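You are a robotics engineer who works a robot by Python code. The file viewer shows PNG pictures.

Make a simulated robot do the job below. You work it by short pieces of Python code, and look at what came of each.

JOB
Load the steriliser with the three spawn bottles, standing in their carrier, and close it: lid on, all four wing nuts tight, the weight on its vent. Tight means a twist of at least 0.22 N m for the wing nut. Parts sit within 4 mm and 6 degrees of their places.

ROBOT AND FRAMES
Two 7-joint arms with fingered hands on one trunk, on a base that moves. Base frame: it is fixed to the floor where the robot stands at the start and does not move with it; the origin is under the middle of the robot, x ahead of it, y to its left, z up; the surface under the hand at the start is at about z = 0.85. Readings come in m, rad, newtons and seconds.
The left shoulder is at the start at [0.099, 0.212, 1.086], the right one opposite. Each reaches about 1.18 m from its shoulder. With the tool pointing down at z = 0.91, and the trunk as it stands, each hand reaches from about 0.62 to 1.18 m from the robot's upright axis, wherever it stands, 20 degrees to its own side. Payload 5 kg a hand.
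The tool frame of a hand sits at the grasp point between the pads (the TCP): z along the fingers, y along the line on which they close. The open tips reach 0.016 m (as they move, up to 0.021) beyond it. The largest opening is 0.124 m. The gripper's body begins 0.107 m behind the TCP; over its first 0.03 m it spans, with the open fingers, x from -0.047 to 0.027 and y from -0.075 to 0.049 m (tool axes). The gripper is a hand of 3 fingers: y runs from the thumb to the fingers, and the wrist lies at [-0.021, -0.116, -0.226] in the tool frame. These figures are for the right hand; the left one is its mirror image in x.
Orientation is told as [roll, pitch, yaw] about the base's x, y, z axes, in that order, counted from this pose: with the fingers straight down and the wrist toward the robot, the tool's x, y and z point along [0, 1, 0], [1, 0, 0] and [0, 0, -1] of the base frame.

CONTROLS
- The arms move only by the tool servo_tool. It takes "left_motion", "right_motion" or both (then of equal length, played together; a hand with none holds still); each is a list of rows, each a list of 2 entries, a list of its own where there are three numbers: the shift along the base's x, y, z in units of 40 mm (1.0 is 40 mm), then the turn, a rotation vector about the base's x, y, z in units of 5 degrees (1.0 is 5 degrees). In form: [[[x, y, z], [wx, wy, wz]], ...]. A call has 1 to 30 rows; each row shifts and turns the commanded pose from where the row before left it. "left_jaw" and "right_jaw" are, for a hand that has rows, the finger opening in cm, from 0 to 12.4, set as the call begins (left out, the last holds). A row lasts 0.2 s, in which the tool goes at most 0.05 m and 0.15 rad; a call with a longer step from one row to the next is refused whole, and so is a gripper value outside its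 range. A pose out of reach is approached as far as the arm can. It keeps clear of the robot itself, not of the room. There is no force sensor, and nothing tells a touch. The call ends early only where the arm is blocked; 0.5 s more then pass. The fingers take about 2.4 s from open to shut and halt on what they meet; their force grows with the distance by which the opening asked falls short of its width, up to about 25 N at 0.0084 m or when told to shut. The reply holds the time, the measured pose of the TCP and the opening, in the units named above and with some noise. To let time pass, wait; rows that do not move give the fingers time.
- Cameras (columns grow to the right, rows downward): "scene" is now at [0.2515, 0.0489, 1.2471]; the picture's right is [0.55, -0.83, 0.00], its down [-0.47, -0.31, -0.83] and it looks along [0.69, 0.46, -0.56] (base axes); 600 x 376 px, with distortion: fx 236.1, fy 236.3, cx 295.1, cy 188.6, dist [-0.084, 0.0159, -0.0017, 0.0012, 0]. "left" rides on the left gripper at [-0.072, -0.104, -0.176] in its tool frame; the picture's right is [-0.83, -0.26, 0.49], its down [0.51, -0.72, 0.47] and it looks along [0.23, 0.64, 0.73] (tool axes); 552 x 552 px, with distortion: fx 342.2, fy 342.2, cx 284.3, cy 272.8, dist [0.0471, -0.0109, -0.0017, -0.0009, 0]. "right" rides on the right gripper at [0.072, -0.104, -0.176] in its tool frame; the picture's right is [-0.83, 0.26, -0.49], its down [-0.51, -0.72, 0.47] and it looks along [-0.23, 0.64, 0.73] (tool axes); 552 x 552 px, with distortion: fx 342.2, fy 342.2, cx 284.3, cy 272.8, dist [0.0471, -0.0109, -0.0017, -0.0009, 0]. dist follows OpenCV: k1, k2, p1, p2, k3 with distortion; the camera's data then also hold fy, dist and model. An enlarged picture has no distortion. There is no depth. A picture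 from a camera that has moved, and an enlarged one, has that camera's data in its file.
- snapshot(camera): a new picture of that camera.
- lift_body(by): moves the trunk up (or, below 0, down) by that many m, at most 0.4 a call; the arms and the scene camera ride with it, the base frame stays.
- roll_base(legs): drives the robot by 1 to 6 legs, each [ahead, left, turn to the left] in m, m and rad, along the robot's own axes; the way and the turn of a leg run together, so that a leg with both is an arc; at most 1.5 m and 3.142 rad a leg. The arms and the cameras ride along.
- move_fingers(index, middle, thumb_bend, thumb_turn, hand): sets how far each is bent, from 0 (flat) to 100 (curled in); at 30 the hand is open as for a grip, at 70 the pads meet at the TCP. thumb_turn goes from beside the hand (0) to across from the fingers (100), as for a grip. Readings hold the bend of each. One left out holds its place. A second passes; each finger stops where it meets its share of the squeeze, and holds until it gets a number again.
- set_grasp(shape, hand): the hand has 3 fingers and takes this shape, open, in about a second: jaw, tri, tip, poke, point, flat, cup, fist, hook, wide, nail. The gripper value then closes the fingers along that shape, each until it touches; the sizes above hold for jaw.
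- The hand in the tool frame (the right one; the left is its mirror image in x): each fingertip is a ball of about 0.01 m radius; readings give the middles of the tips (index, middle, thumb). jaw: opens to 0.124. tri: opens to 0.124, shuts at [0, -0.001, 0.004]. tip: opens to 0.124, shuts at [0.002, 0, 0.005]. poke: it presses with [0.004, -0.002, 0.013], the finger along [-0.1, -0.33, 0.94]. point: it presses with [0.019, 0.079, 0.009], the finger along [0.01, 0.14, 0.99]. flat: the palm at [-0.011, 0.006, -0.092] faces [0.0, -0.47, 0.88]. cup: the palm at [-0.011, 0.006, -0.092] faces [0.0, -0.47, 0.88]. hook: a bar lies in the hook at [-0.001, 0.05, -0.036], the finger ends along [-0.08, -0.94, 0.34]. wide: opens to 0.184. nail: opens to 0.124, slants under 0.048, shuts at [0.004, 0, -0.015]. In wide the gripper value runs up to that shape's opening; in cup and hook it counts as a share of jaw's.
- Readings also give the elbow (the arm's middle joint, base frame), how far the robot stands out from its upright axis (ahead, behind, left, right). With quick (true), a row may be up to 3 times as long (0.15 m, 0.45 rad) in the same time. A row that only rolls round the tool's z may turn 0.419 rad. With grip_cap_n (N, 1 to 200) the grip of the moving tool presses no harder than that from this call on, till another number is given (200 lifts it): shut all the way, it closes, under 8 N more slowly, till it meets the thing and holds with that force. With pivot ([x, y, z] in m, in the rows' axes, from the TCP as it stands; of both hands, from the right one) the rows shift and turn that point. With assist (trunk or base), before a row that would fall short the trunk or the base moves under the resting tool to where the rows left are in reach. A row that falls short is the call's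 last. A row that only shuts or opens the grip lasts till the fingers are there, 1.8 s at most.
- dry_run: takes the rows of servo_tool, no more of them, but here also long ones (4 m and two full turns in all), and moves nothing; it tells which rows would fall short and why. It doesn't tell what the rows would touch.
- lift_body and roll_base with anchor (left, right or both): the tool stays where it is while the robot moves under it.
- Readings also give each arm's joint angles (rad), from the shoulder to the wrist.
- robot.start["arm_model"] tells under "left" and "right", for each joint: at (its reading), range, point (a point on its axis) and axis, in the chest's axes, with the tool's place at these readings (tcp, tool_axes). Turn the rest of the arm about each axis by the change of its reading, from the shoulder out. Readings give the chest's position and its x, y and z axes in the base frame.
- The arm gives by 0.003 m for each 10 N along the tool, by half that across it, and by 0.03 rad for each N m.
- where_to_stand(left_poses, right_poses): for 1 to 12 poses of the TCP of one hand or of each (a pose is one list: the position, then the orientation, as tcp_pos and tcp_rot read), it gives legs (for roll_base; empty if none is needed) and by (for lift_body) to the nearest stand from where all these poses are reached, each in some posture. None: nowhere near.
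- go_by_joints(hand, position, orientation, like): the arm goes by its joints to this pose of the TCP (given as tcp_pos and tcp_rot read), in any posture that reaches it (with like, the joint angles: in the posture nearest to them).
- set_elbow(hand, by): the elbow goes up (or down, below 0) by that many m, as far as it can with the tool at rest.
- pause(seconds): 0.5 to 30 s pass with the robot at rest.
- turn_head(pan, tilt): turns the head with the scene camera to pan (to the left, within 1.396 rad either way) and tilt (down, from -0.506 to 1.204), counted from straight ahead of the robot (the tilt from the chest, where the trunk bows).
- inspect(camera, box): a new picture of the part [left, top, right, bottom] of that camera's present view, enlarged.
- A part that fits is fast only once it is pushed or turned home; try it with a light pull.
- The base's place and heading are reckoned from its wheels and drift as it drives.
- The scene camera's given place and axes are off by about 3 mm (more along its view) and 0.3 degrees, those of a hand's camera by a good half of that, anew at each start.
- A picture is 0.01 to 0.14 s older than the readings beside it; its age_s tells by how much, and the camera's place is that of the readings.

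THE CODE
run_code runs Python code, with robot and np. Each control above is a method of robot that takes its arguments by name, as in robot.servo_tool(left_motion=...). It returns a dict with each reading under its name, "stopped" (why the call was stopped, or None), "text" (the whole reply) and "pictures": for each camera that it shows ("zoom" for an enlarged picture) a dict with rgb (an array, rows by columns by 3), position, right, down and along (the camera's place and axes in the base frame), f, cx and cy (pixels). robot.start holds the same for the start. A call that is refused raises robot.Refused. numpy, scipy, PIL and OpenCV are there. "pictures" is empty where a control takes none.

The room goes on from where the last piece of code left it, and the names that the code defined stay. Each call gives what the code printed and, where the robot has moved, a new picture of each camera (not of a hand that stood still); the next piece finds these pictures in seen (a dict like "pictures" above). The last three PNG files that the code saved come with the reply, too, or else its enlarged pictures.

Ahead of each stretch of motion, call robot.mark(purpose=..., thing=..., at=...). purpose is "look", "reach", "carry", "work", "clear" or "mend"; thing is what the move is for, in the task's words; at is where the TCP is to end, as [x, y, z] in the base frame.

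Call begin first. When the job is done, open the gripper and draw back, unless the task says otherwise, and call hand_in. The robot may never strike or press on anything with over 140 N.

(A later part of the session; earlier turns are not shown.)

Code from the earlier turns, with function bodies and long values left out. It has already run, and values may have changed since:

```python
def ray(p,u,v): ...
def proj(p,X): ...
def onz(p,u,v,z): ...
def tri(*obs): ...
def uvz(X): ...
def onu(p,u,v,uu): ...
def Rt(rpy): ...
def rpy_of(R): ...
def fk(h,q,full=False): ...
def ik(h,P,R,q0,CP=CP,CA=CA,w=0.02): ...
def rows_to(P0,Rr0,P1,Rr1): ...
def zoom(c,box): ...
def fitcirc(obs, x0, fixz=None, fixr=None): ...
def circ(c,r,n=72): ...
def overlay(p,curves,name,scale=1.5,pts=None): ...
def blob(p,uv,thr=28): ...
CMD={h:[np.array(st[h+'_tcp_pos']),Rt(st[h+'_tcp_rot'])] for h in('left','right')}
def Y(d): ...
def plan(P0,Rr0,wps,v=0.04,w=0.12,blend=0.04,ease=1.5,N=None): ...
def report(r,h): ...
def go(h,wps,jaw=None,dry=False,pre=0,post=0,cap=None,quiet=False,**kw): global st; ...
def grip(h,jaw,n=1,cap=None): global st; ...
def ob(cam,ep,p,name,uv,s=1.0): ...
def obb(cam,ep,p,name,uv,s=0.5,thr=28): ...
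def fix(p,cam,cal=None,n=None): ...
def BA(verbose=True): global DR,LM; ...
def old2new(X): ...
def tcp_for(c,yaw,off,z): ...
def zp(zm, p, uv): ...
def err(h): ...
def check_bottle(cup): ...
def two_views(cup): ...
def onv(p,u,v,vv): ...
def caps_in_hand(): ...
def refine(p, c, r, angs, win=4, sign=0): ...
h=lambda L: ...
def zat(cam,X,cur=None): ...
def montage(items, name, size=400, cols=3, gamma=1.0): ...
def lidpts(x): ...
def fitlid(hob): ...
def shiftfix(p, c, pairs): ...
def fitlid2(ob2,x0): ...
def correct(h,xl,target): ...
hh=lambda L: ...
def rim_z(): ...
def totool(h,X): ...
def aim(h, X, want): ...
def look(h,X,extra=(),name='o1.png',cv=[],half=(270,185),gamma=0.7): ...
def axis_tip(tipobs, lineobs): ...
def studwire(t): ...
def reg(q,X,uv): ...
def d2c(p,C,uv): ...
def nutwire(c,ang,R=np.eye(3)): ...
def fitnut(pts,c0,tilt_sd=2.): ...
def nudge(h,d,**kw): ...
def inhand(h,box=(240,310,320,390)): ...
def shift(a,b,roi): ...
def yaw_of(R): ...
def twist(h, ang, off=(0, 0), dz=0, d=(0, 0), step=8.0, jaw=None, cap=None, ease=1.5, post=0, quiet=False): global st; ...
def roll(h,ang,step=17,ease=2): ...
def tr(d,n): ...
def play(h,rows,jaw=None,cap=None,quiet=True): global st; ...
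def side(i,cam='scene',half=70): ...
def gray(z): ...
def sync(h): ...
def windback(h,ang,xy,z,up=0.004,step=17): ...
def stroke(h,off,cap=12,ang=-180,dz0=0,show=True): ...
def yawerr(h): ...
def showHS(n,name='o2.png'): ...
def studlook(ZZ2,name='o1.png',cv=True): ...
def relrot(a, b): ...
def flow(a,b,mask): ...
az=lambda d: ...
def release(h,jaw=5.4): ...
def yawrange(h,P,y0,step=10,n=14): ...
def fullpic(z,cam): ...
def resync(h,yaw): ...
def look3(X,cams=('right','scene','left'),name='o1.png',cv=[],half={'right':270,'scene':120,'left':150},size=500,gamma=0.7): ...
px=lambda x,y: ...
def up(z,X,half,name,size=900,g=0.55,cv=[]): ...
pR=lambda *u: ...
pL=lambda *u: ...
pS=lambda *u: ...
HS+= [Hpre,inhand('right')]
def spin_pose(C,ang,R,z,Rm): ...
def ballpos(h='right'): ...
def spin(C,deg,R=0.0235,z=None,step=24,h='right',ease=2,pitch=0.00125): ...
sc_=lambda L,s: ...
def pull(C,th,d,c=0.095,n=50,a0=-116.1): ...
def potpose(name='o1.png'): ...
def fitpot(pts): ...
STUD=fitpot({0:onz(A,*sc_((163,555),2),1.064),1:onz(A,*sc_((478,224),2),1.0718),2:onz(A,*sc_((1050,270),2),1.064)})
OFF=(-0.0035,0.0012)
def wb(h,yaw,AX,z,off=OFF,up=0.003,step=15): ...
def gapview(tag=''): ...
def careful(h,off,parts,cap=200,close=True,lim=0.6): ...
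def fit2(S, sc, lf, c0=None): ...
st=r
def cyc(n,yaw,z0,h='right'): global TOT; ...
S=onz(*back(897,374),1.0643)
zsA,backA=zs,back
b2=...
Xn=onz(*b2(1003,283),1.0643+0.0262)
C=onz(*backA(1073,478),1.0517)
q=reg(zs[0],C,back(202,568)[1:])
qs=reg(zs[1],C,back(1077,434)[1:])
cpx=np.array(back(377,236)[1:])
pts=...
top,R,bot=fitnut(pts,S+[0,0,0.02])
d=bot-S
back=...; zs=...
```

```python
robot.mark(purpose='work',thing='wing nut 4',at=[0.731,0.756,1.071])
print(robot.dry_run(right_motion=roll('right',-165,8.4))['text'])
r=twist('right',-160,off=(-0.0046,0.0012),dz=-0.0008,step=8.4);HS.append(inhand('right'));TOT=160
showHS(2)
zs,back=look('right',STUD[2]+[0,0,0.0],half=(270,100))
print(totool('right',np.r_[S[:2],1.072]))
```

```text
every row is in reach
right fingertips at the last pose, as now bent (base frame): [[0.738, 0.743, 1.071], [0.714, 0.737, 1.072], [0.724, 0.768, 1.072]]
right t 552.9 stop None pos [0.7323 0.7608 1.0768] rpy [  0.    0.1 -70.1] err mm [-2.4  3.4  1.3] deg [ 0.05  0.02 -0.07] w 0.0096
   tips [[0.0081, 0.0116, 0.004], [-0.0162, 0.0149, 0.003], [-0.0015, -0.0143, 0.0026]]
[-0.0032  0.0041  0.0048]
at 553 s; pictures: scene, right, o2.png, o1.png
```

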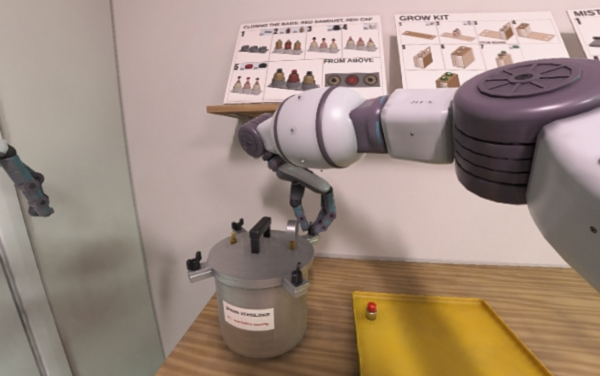

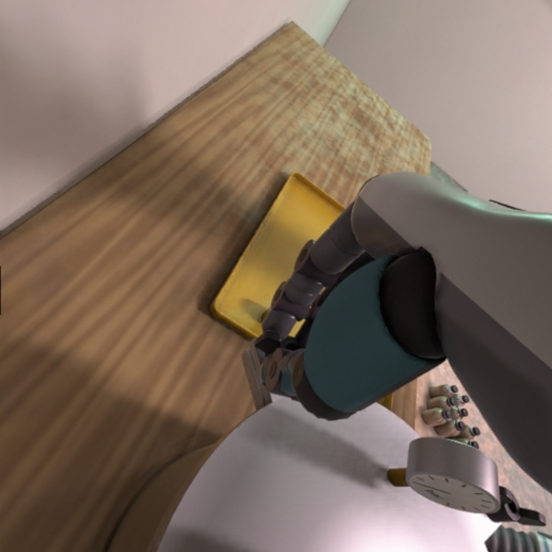

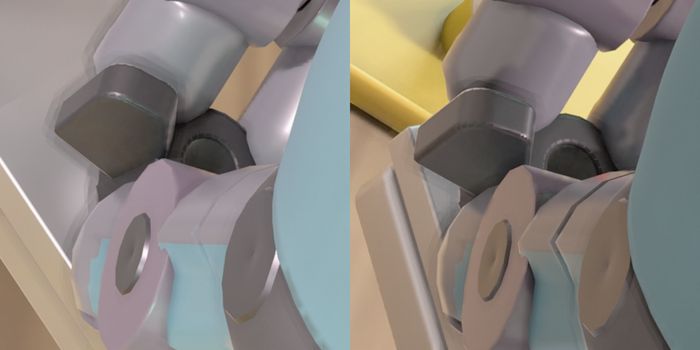

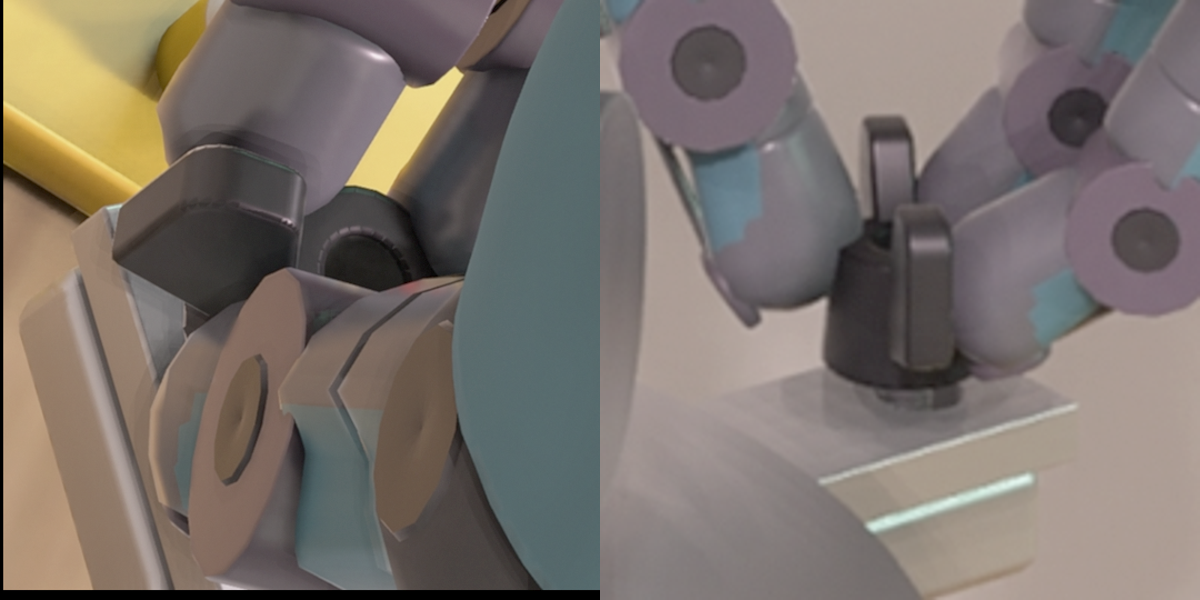

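```python
AX=np.array([0.7300,0.7564])
cyc(2,111,1.0740)
showHS(2)
zs,back=look('right',STUD[2]+[0,0,0.0],half=(270,100))
```

```text
right t 558.9 stop None pos [0.7273 0.7514 1.0738] rpy [ -0.1   0.  110.8] err mm [-1.6 -0.2  0.8] deg [ 0.04 -0.11 -0.19] w 0.0539
right t 566.9 stop None pos [0.7325 0.7591 1.0738] rpy [  0.5  -0.1 -69.1] err mm [-2.1  2.8  1.5] deg [ 0.11 -0.45 -0.1 ] w 0.0118
   tips [[0.0079, 0.0128, 0.0027], [-0.0153, 0.016, 0.0044], [-0.0013, -0.0144, 0.0032]]
   TOT 340 yawerr -0.1
right t 572.5 stop None pos [0.7282 0.7519 1.0731] rpy [  0.1  -0.1 110.8] err mm [ 0.7 -0.6  1.8] deg [ 0.01  0.13 -0.25] w 0.0531
right t 580.1 stop None pos [0.7317 0.758  1.0726] rpy [  0.1   0.1 -69.4] err mm [-1.5  0.7  2. ] deg [ 0.07 -0.03 -0.39] w 0.0085
   tips [[0.0091, 0.0124, 0.0049], [-0.0159, 0.015, 0.0048], [-0.0013, -0.0166, 0.0025]]
   TOT 520 yawerr -0.39
LOAD
at 580 s; pictures: scene, right, o2.png, o1.png
```

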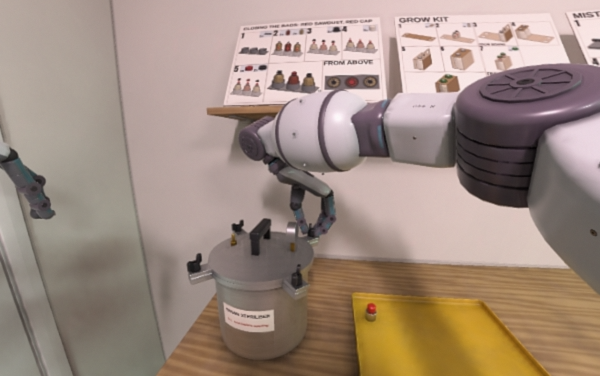

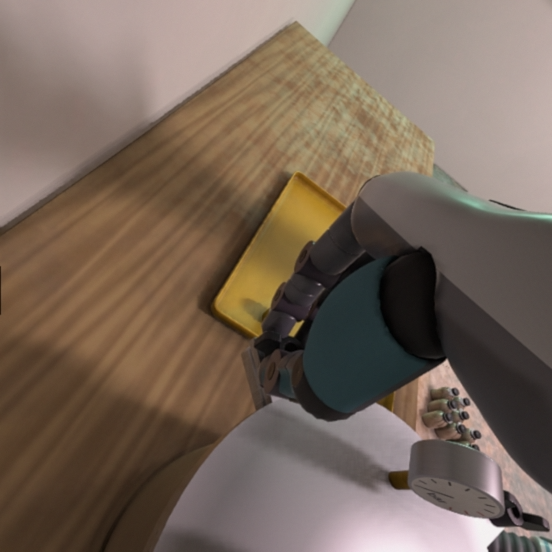

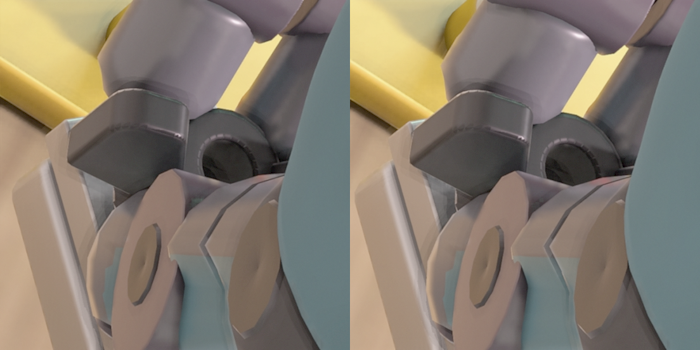

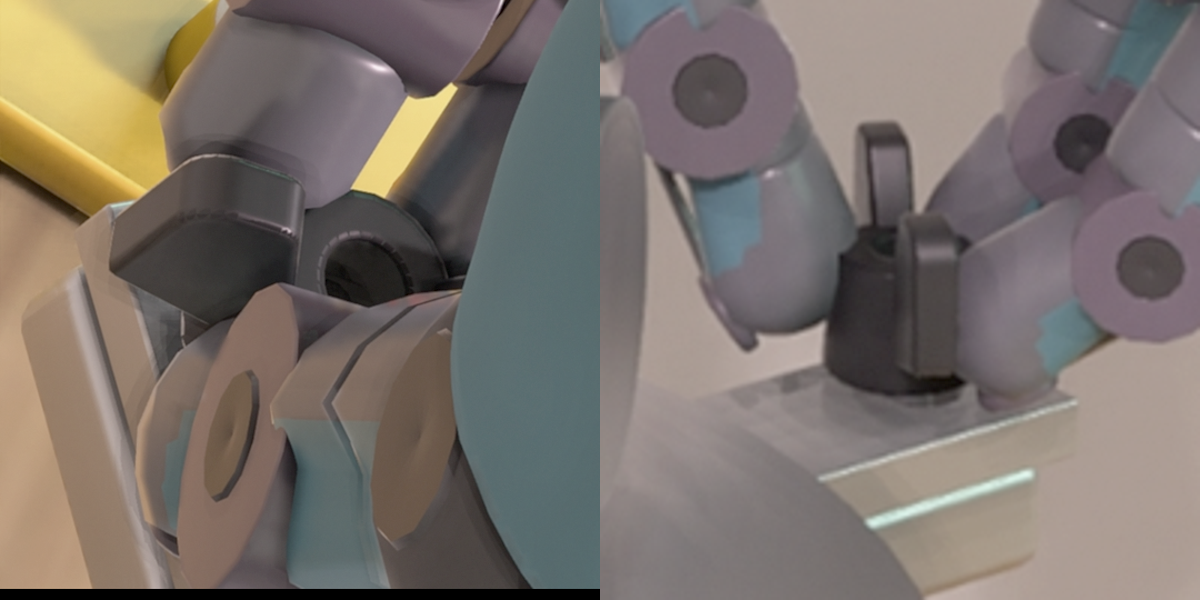

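```python
def cyc(n,yaw,z0,h='right',dz=0.0004):
    global TOT
    for k in range(n):
        wb(h,yaw,AX,z0-dz*k)
        r=stroke(h,OFF,cap=12);TOT+=180
        t=np.array(r[h+'_fingertips']);print('   TOT',TOT,'yawerr',round(yawerr(h),2))
        if (t[1,1]-t[2,1])>0.0335 or abs(t[2,0])>0.0035 or np.abs(err(h)[:2]).max()>0.005 or yawerr(h)>0.6: print('LOAD');break
AX=np.array([0.7298,0.7558])
cyc(4,112,1.0732)
showHS(4)
zs,back=look('right',STUD[2]+[0,0,0.0],half=(270,100))
```

```text
right t 585.9 stop None pos [0.7281 0.7522 1.0732] rpy [ -0.1   0.2 111.9] err mm [ 0.6 -0.7  2. ] deg [-0.14 -0.12 -0.1 ] w 0.0531
right t 593.4 stop None pos [0.733 0.757 1.073] rpy [  0.1   0.1 -68.2] err mm [-0.1 -0.8  2.5] deg [ 0.13 -0.01 -0.24] w 0.0066
   tips [[0.0081, 0.0097, 0.0055], [-0.0146, 0.0119, 0.0044], [-0.0003, -0.0166, 0.004]]
   TOT 700 yawerr -0.24
right t 599.0 stop None pos [0.7277 0.7541 1.073 ] rpy [  0.1   0.2 111.7] err mm [0.6 0.1 2.6] deg [-0.2   0.04 -0.33] w 0.053
right t 606.6 stop None pos [0.7331 0.7579 1.0743] rpy [  0.3   0.2 -68.4] err mm [ 0.4 -1.   4.6] deg [ 0.29 -0.26 -0.41] w 0.0078
   tips [[0.0083, 0.0113, 0.0035], [-0.0156, 0.0145, 0.0051], [0.0, -0.0152, 0.0032]]
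   TOT 880 yawerr -0.41
right t 612.2 stop None pos [0.7278 0.754  1.0712] rpy [ -0.2   0.2 111.6] err mm [ 0.6 -0.4  2.8] deg [-0.1  -0.22 -0.44] w 0.0533
right t 619.9 stop None pos [0.7334 0.759  1.0718] rpy [  0.3   0.  -68.4] err mm [ 0.6 -0.2  4.1] deg [ 0.13 -0.32 -0.35] w 0.0085
   tips [[0.0081, 0.0121, 0.0054], [-0.015, 0.0148, 0.0048], [0.0005, -0.0143, 0.0025]]
   TOT 1060 yawerr -0.35
right t 625.5 stop None pos [0.7258 0.7533 1.0731] rpy [ -0.3   0.  111.5] err mm [-1.2 -0.1  5.1] deg [ 0.11 -0.27 -0.5 ] w 0.0524
right t 632.8 stop None pos [0.7339 0.7576 1.0727] rpy [  0.4   0.2 -68.2] err mm [ 1.3 -0.6  5.4] deg [ 0.31 -0.31 -0.24] w 0.0084
   tips [[0.0079, 0.0101, 0.0045], [-0.0152, 0.0135, 0.0049], [-0.0015, -0.0158, 0.0029]]
   TOT 1240 yawerr -0.24
at 633 s; pictures: scene, o2.png, o1.png
```

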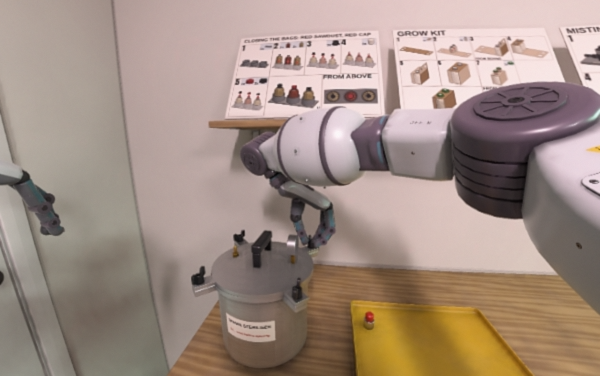

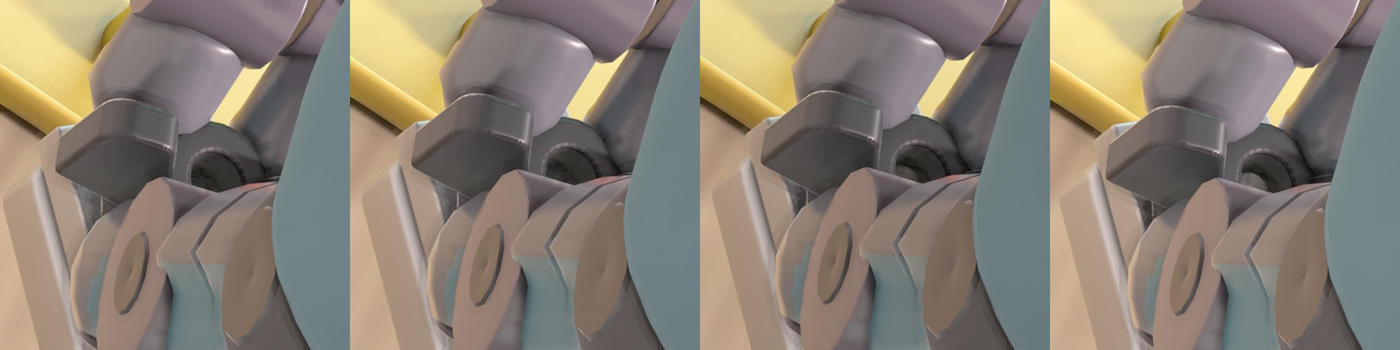

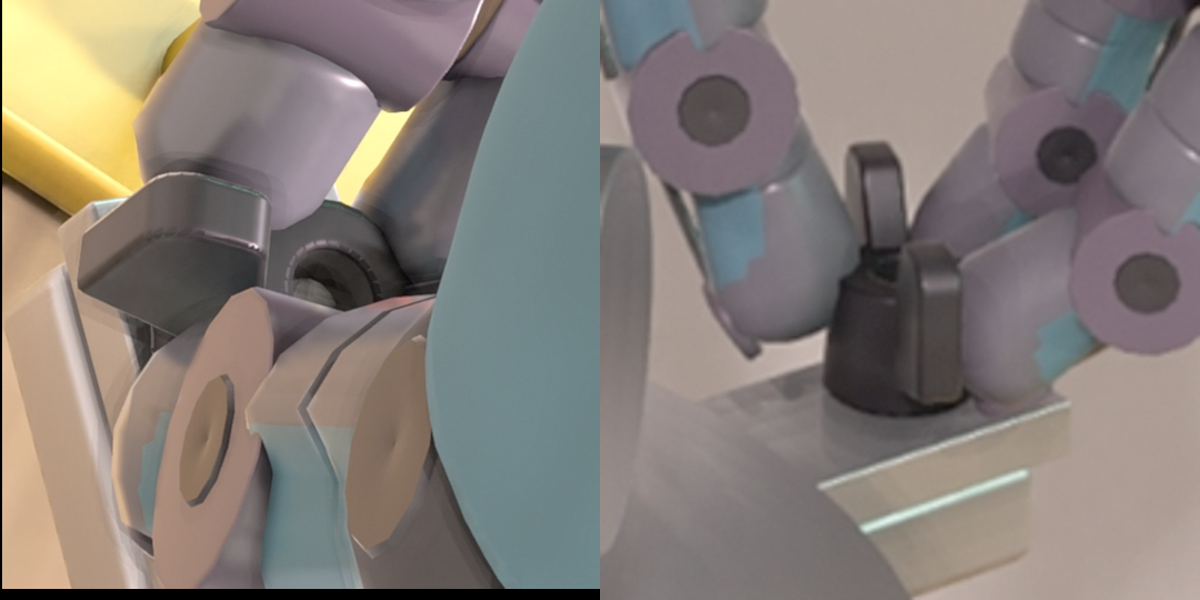

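```python
wb('right',114,AX,1.0712)
d,hit=careful('right',OFF,[-72,-36,-36,-36],cap=14);TOT-=d;print(TOT,hit)
showHS(4)
zs,back=look('right',STUD[2]+[0,0,0.0],half=(270,100))
```

```text
right t 638.5 stop None pos [0.7251 0.7529 1.0705] rpy [  0.1   0.1 113.6] err mm [-1.  -0.4  3.7] deg [-0.13  0.01 -0.38] w 0.053
start [  9.   11.2 -15.7  13.8   0.2 -16.3] -0.21 0.0081 [0.7243, 0.7541, 1.0702]
-72 [ 10.1   9.7 -15.1  14.7   0.6 -15.3] yaw err -0.29 w 0.0088 pos [0.7251, 0.7596, 1.0709] err [-0.5  2.   4.4]
-108 [ 10.1   9.7 -15.1  14.7   0.6 -15.3] yaw err -0.44 w 0.0089 pos [0.7275, 0.7608, 1.0708] err [0.3 1.6 4.4]
-144 [ 10.1   9.7 -15.1  14.7   0.6 -15.3] yaw err -0.42 w 0.0089 pos [0.7299, 0.76, 1.0702] err [0.4 0.5 3.9]
-180 [  7.8   9.7 -16.   13.3   0.6 -15.3] yaw err -0.75 w 0.008 pos [0.7329, 0.7577, 1.0703] err [ 1.4 -0.6  4.1]
1420 False
at 648 s; pictures: scene, o2.png, o1.png
```

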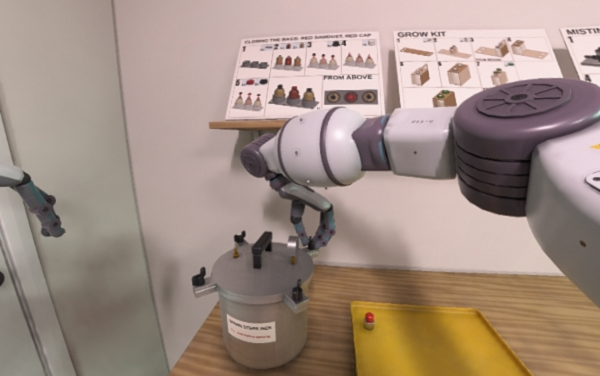

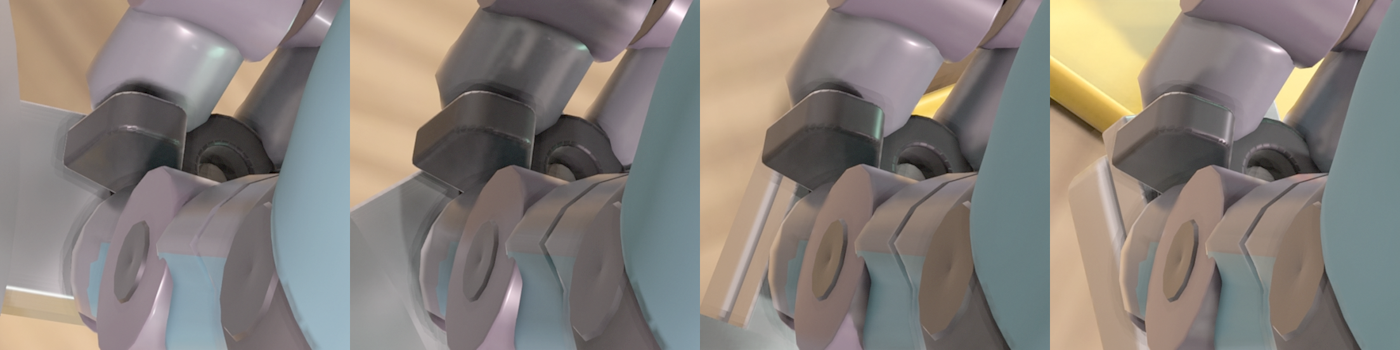

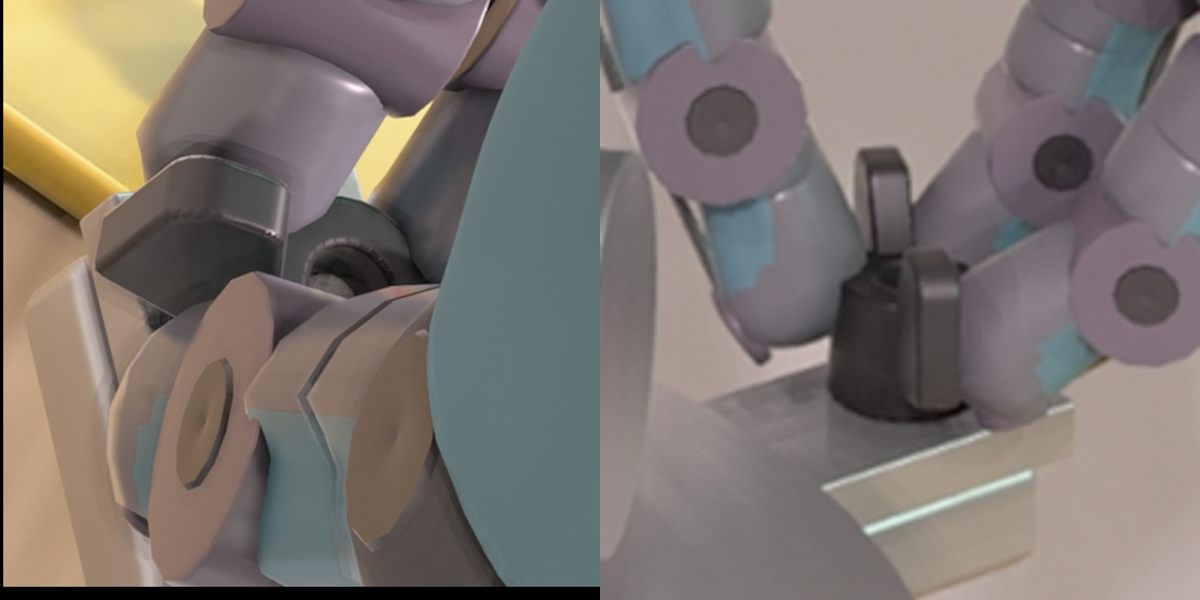

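```python
AX=np.array([0.7296,0.7560])
wb('right',114,AX,1.0712)
d,hit=careful('right',OFF,[-25]*3+[-21]*5,cap=200,lim=0.55);TOT-=d;print(TOT,hit)
showHS(4)
zs,back=look('right',STUD[2]+[0,0,0.0],half=(270,100))
```

```text
right t 654.2 stop None pos [0.7251 0.7526 1.073 ] rpy [ -0.1   0.  113.6] err mm [-0.9 -1.8  6.4] deg [ 0.02 -0.05 -0.38] w 0.0521
start [  7.9   8.8 -15.2  12.7  -0.5 -15.6] -0.44 0.0051 [0.7247, 0.7532, 1.0736]
-25 [ 10.    6.1 -16.6  11.8  -0.5 -15.6] yaw err -0.25 w 0.0036 pos [0.7228, 0.7547, 1.073] err [-2.4 -1.1  6.5]
-50 [  8.2   5.9 -16.2  12.4  -0.5 -15.6] yaw err -0.46 w 0.0042 pos [0.7225, 0.7568, 1.0723] err [-2.5 -0.5  5.9]
-75 [ 10.3   4.9 -16.2  12.4   1.3 -15.1] yaw err -0.33 w 0.0038 pos [0.7256, 0.7586, 1.0714] err [ 0.  -0.3  5.1]
-96 [  8.8   5.1 -16.2  12.4   0.2 -15.6] yaw err -0.12 w 0.0031 pos [0.7261, 0.7611, 1.0732] err [-0.4  1.2  7. ]
-117 [  7.9   3.9 -15.   14.5  -2.3 -14.9] yaw err -0.15 w 0.0036 pos [0.7275, 0.761, 1.0729] err [-0.2  0.5  6.7]
-138 [  7.5   2.1 -17.2  15.6   0.6 -14.3] yaw err 0.34 w 0.0042 pos [0.7293, 0.7612, 1.072] err [0.3 0.6 5.9]
1558 True
at 664 s; pictures: scene, right, o2.png, o1.png
```

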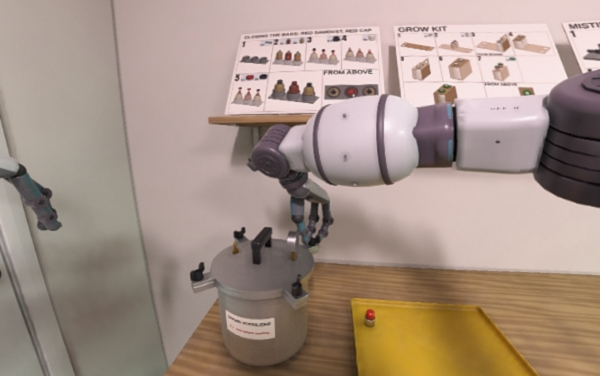

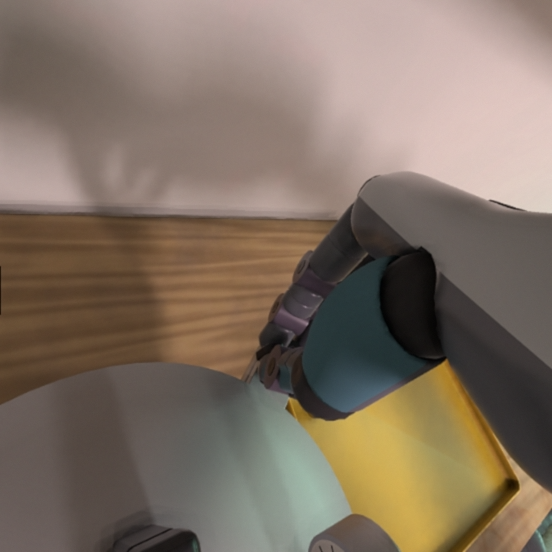

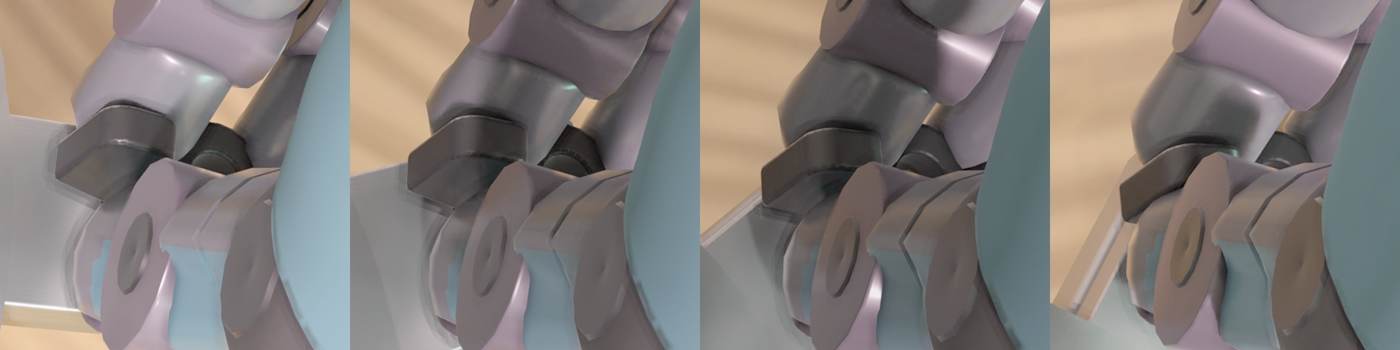

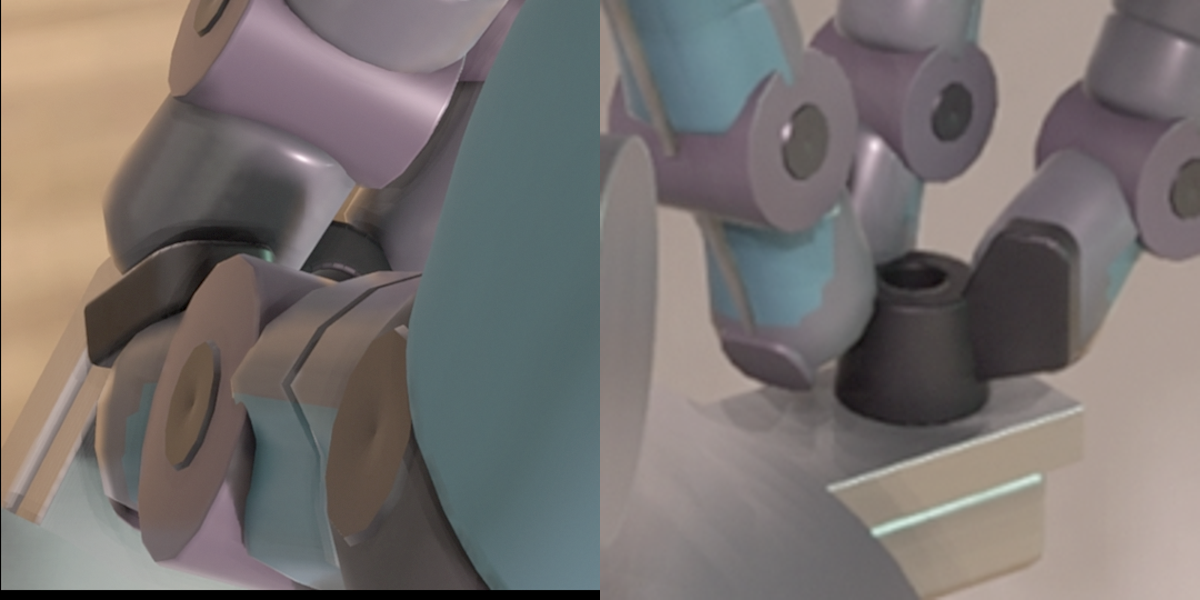

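```python
d,hit=careful('right',OFF,[-6],cap=200,close=False);TOT-=d
zs,back=look('right',STUD[2]+[0,0,0.0],half=(270,100),name='o2.png')
robot.mark(purpose='clear',thing='wing nut 4',at=[0.73,0.76,1.11])
release('right')
zs,back=look('right',STUD[2]+[0,0,0.0],half=(270,100))
```

```text
start [  7.5   2.1 -17.2  15.6   0.6 -14.3] 0.34 0.0042 [0.7293, 0.7612, 1.072]
-6 [  7.5   2.1 -17.2  15.6   0.2 -13.7] yaw err 0.21 w 0.0037 pos [0.7293, 0.7614, 1.0733] err [-0.1  0.9  7.2]
spring-back deg [-0.12  0.14 -0.57] -> N m 0.33 shift mm [ 0.5 -2.  -2.1] joints [-0.002 -0.003  0.    -0.004  0.005 -0.007  0.007]
at 667 s; pictures: scene, right, o2.png, o1.png
```

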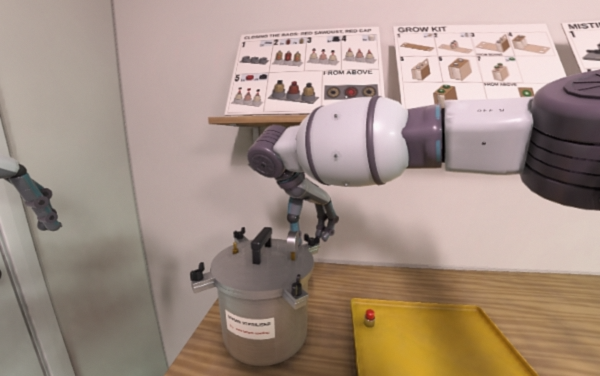

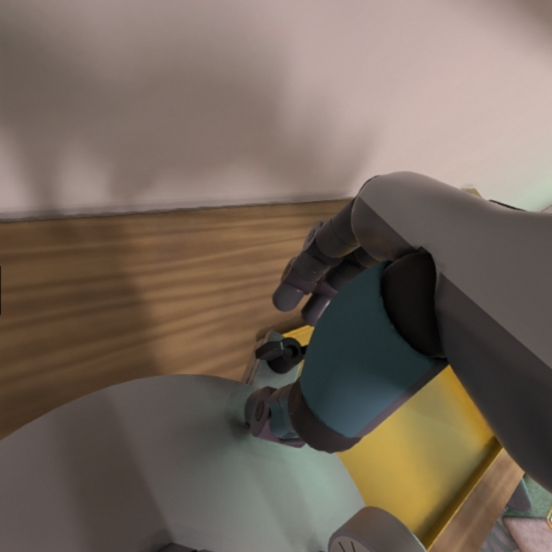

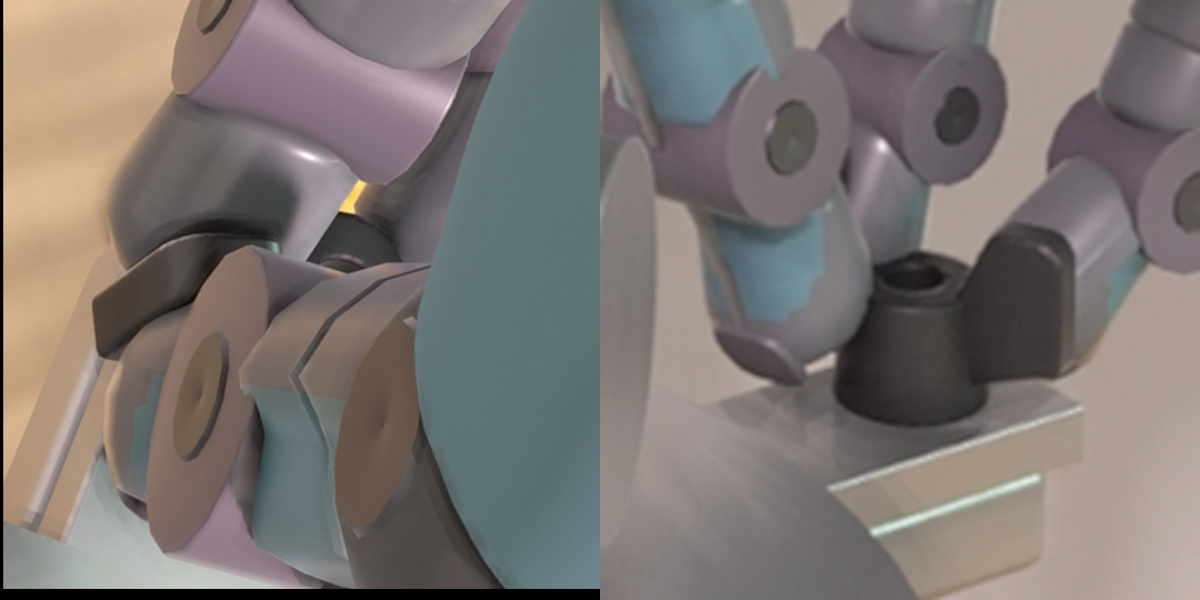

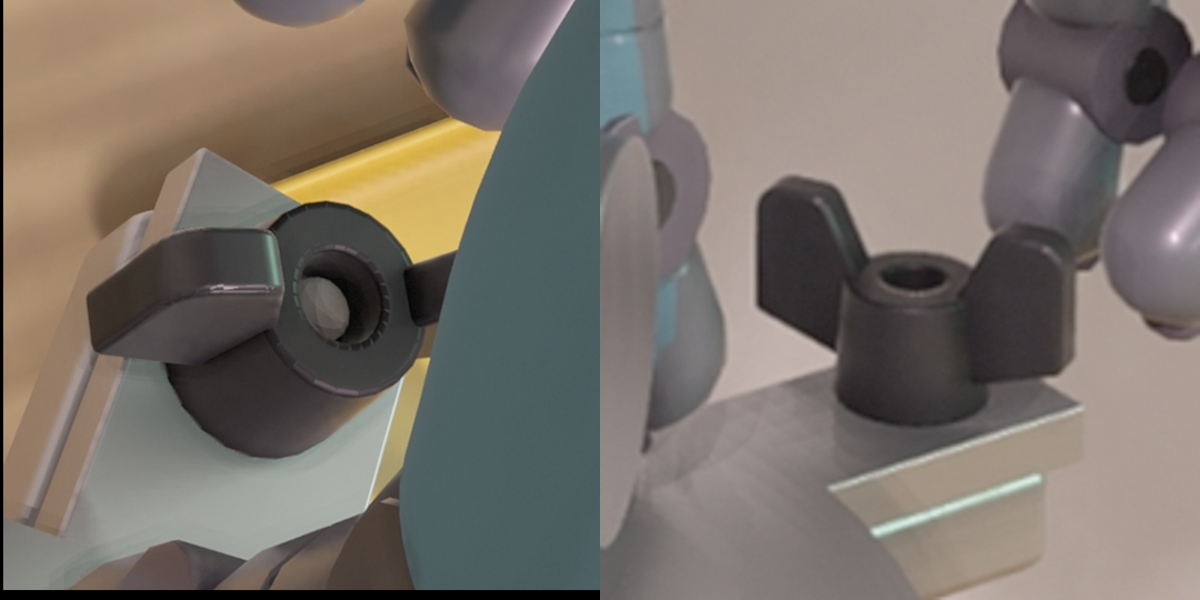

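```python
c=onz(*back(342,297),1.067);w=onz(*back(222,258),1.075);wd=np.degrees(np.arctan2(*(w-c)[[1,0]]));print(c,w,wd,totool('right',c))
w2=onz(*back(797,183),1.075);w3=onz(*back(1030,232),1.075);print(np.degrees(np.arctan2(*(w2-w3)[[1,0]])),onz(*back(912,277),1.067))
print(st['right_tcp_pos'],yaw_of(Rt(st['right_tcp_rot'])))
```

```text
[0.7301 0.7532 1.067 ] [0.7317 0.7697 1.075 ] 84.28930965773161 [-0.0053  0.0034  0.0042]
86.92809543351322 [0.7326 0.7552 1.067 ]
[0.7298, 0.7594, 1.0712] -30.36676314193363
at 667 s; pictures: none, as the robot has not moved
```

```python
robot.mark(purpose='work',thing='wing nut 4',at=[0.731,0.757,1.071])
AX=np.array([0.7303,0.7553])
t=tcp_for(AX,-5,OFF,1.0703);d=t-np.array(st['right_tcp_pos'])
go('right',[(CMD['right'][0]+d,yaw_of(CMD['right'][1])+25)],v=0.004,w=0.14)
d,hit=careful('right',OFF,[-22,-10,-7],cap=200,lim=0.9);print(d,hit)
showHS(4)
zs,back=look('right',STUD[2]+[0,0,0.0],half=(270,100))
```

```text
right t 668.2 stop None pos [0.7289 0.7589 1.0717] rpy [ 0.3  0.2 -5.2] err mm [-0.1 -1.1  6.5] deg [ 0.3   0.15 -0.21] w 0.0541
start [  8.8   8.9 -16.3  13.4  -0.3 -16.1] -0.56 0.0044 [0.729, 0.7593, 1.0721]
-22 [ 10.2   3.3 -14.1  14.6  -2.7 -15.4] yaw err -0.04 w 0.0047 pos [0.7294, 0.7607, 1.0711] err [-1.   0.6  6. ]
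-32 [  8.9   1.2 -15.   15.7  -1.5 -13.9] yaw err 0.16 w 0.0049 pos [0.7321, 0.7617, 1.0724] err [1.  1.8 7.3]
-39 [  9.1   0.3 -15.4  17.2  -1.5 -13.9] yaw err 0.4 w 0.005 pos [0.7326, 0.76, 1.0706] err [1.1 0.2 5.5]
-39 True
at 674 s; pictures: scene, right, o2.png, o1.png
```

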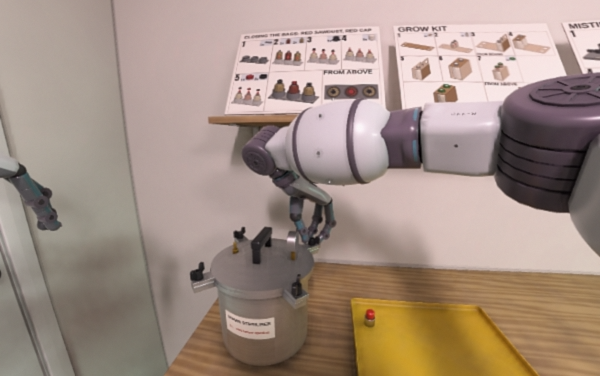

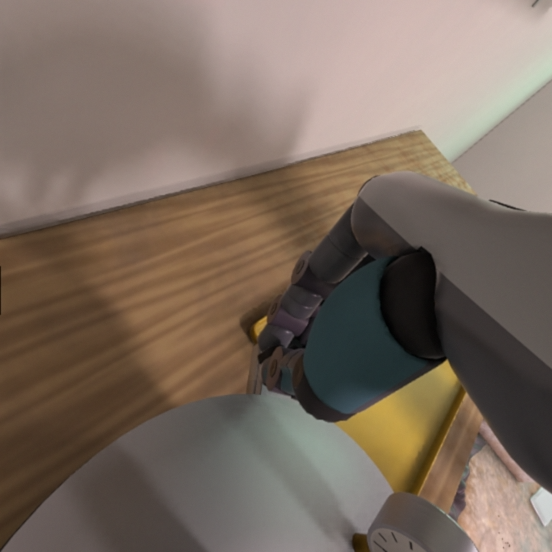

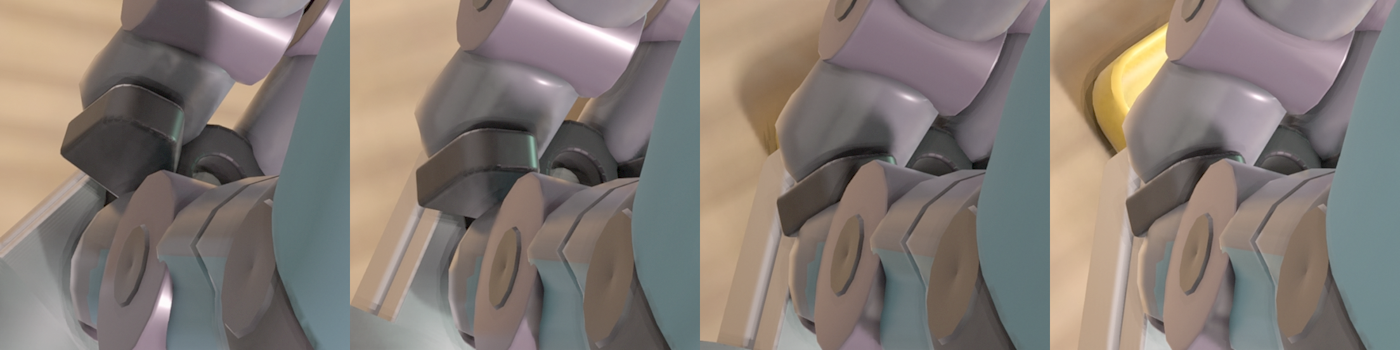

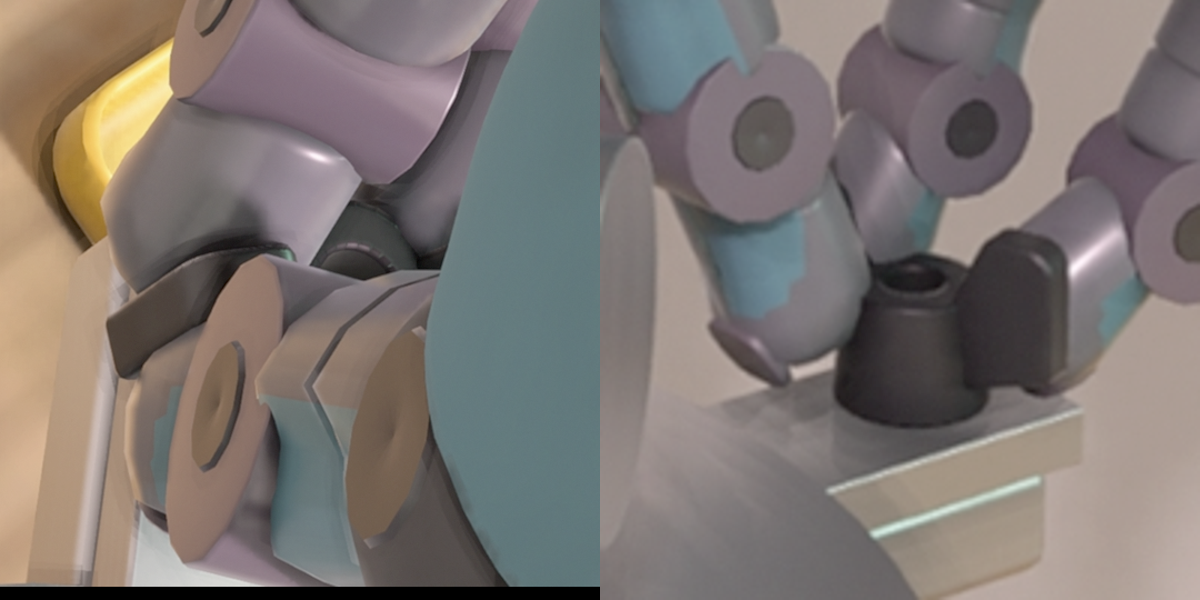

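```python
d,hit=careful('right',OFF,[-7],cap=200,close=False)
zs,back=look('right',STUD[2]+[0,0,0.0],half=(270,100),name='o2.png')
robot.mark(purpose='clear',thing='wing nut 4',at=[0.73,0.76,1.11])
release('right')
zs,back=look('right',STUD[2]+[0,0,0.0],half=(270,100))
```

```text
start [  9.1   0.3 -15.4  17.2  -1.5 -13.9] 0.4 0.005 [0.7326, 0.76, 1.0706]
-7 [  7.4   1.4 -15.4  17.2  -1.6 -14.2] yaw err 0.29 w 0.0043 pos [0.7335, 0.7598, 1.0709] err [1.6 0.2 5.9]
spring-back deg [-0.04 -0.04 -0.74] -> N m 0.43 shift mm [-2.1  0.8  0.1] joints [-0.002 -0.003  0.    -0.005  0.005 -0.007  0.01 ]
at 677 s; pictures: scene, right, o2.png, o1.png
```

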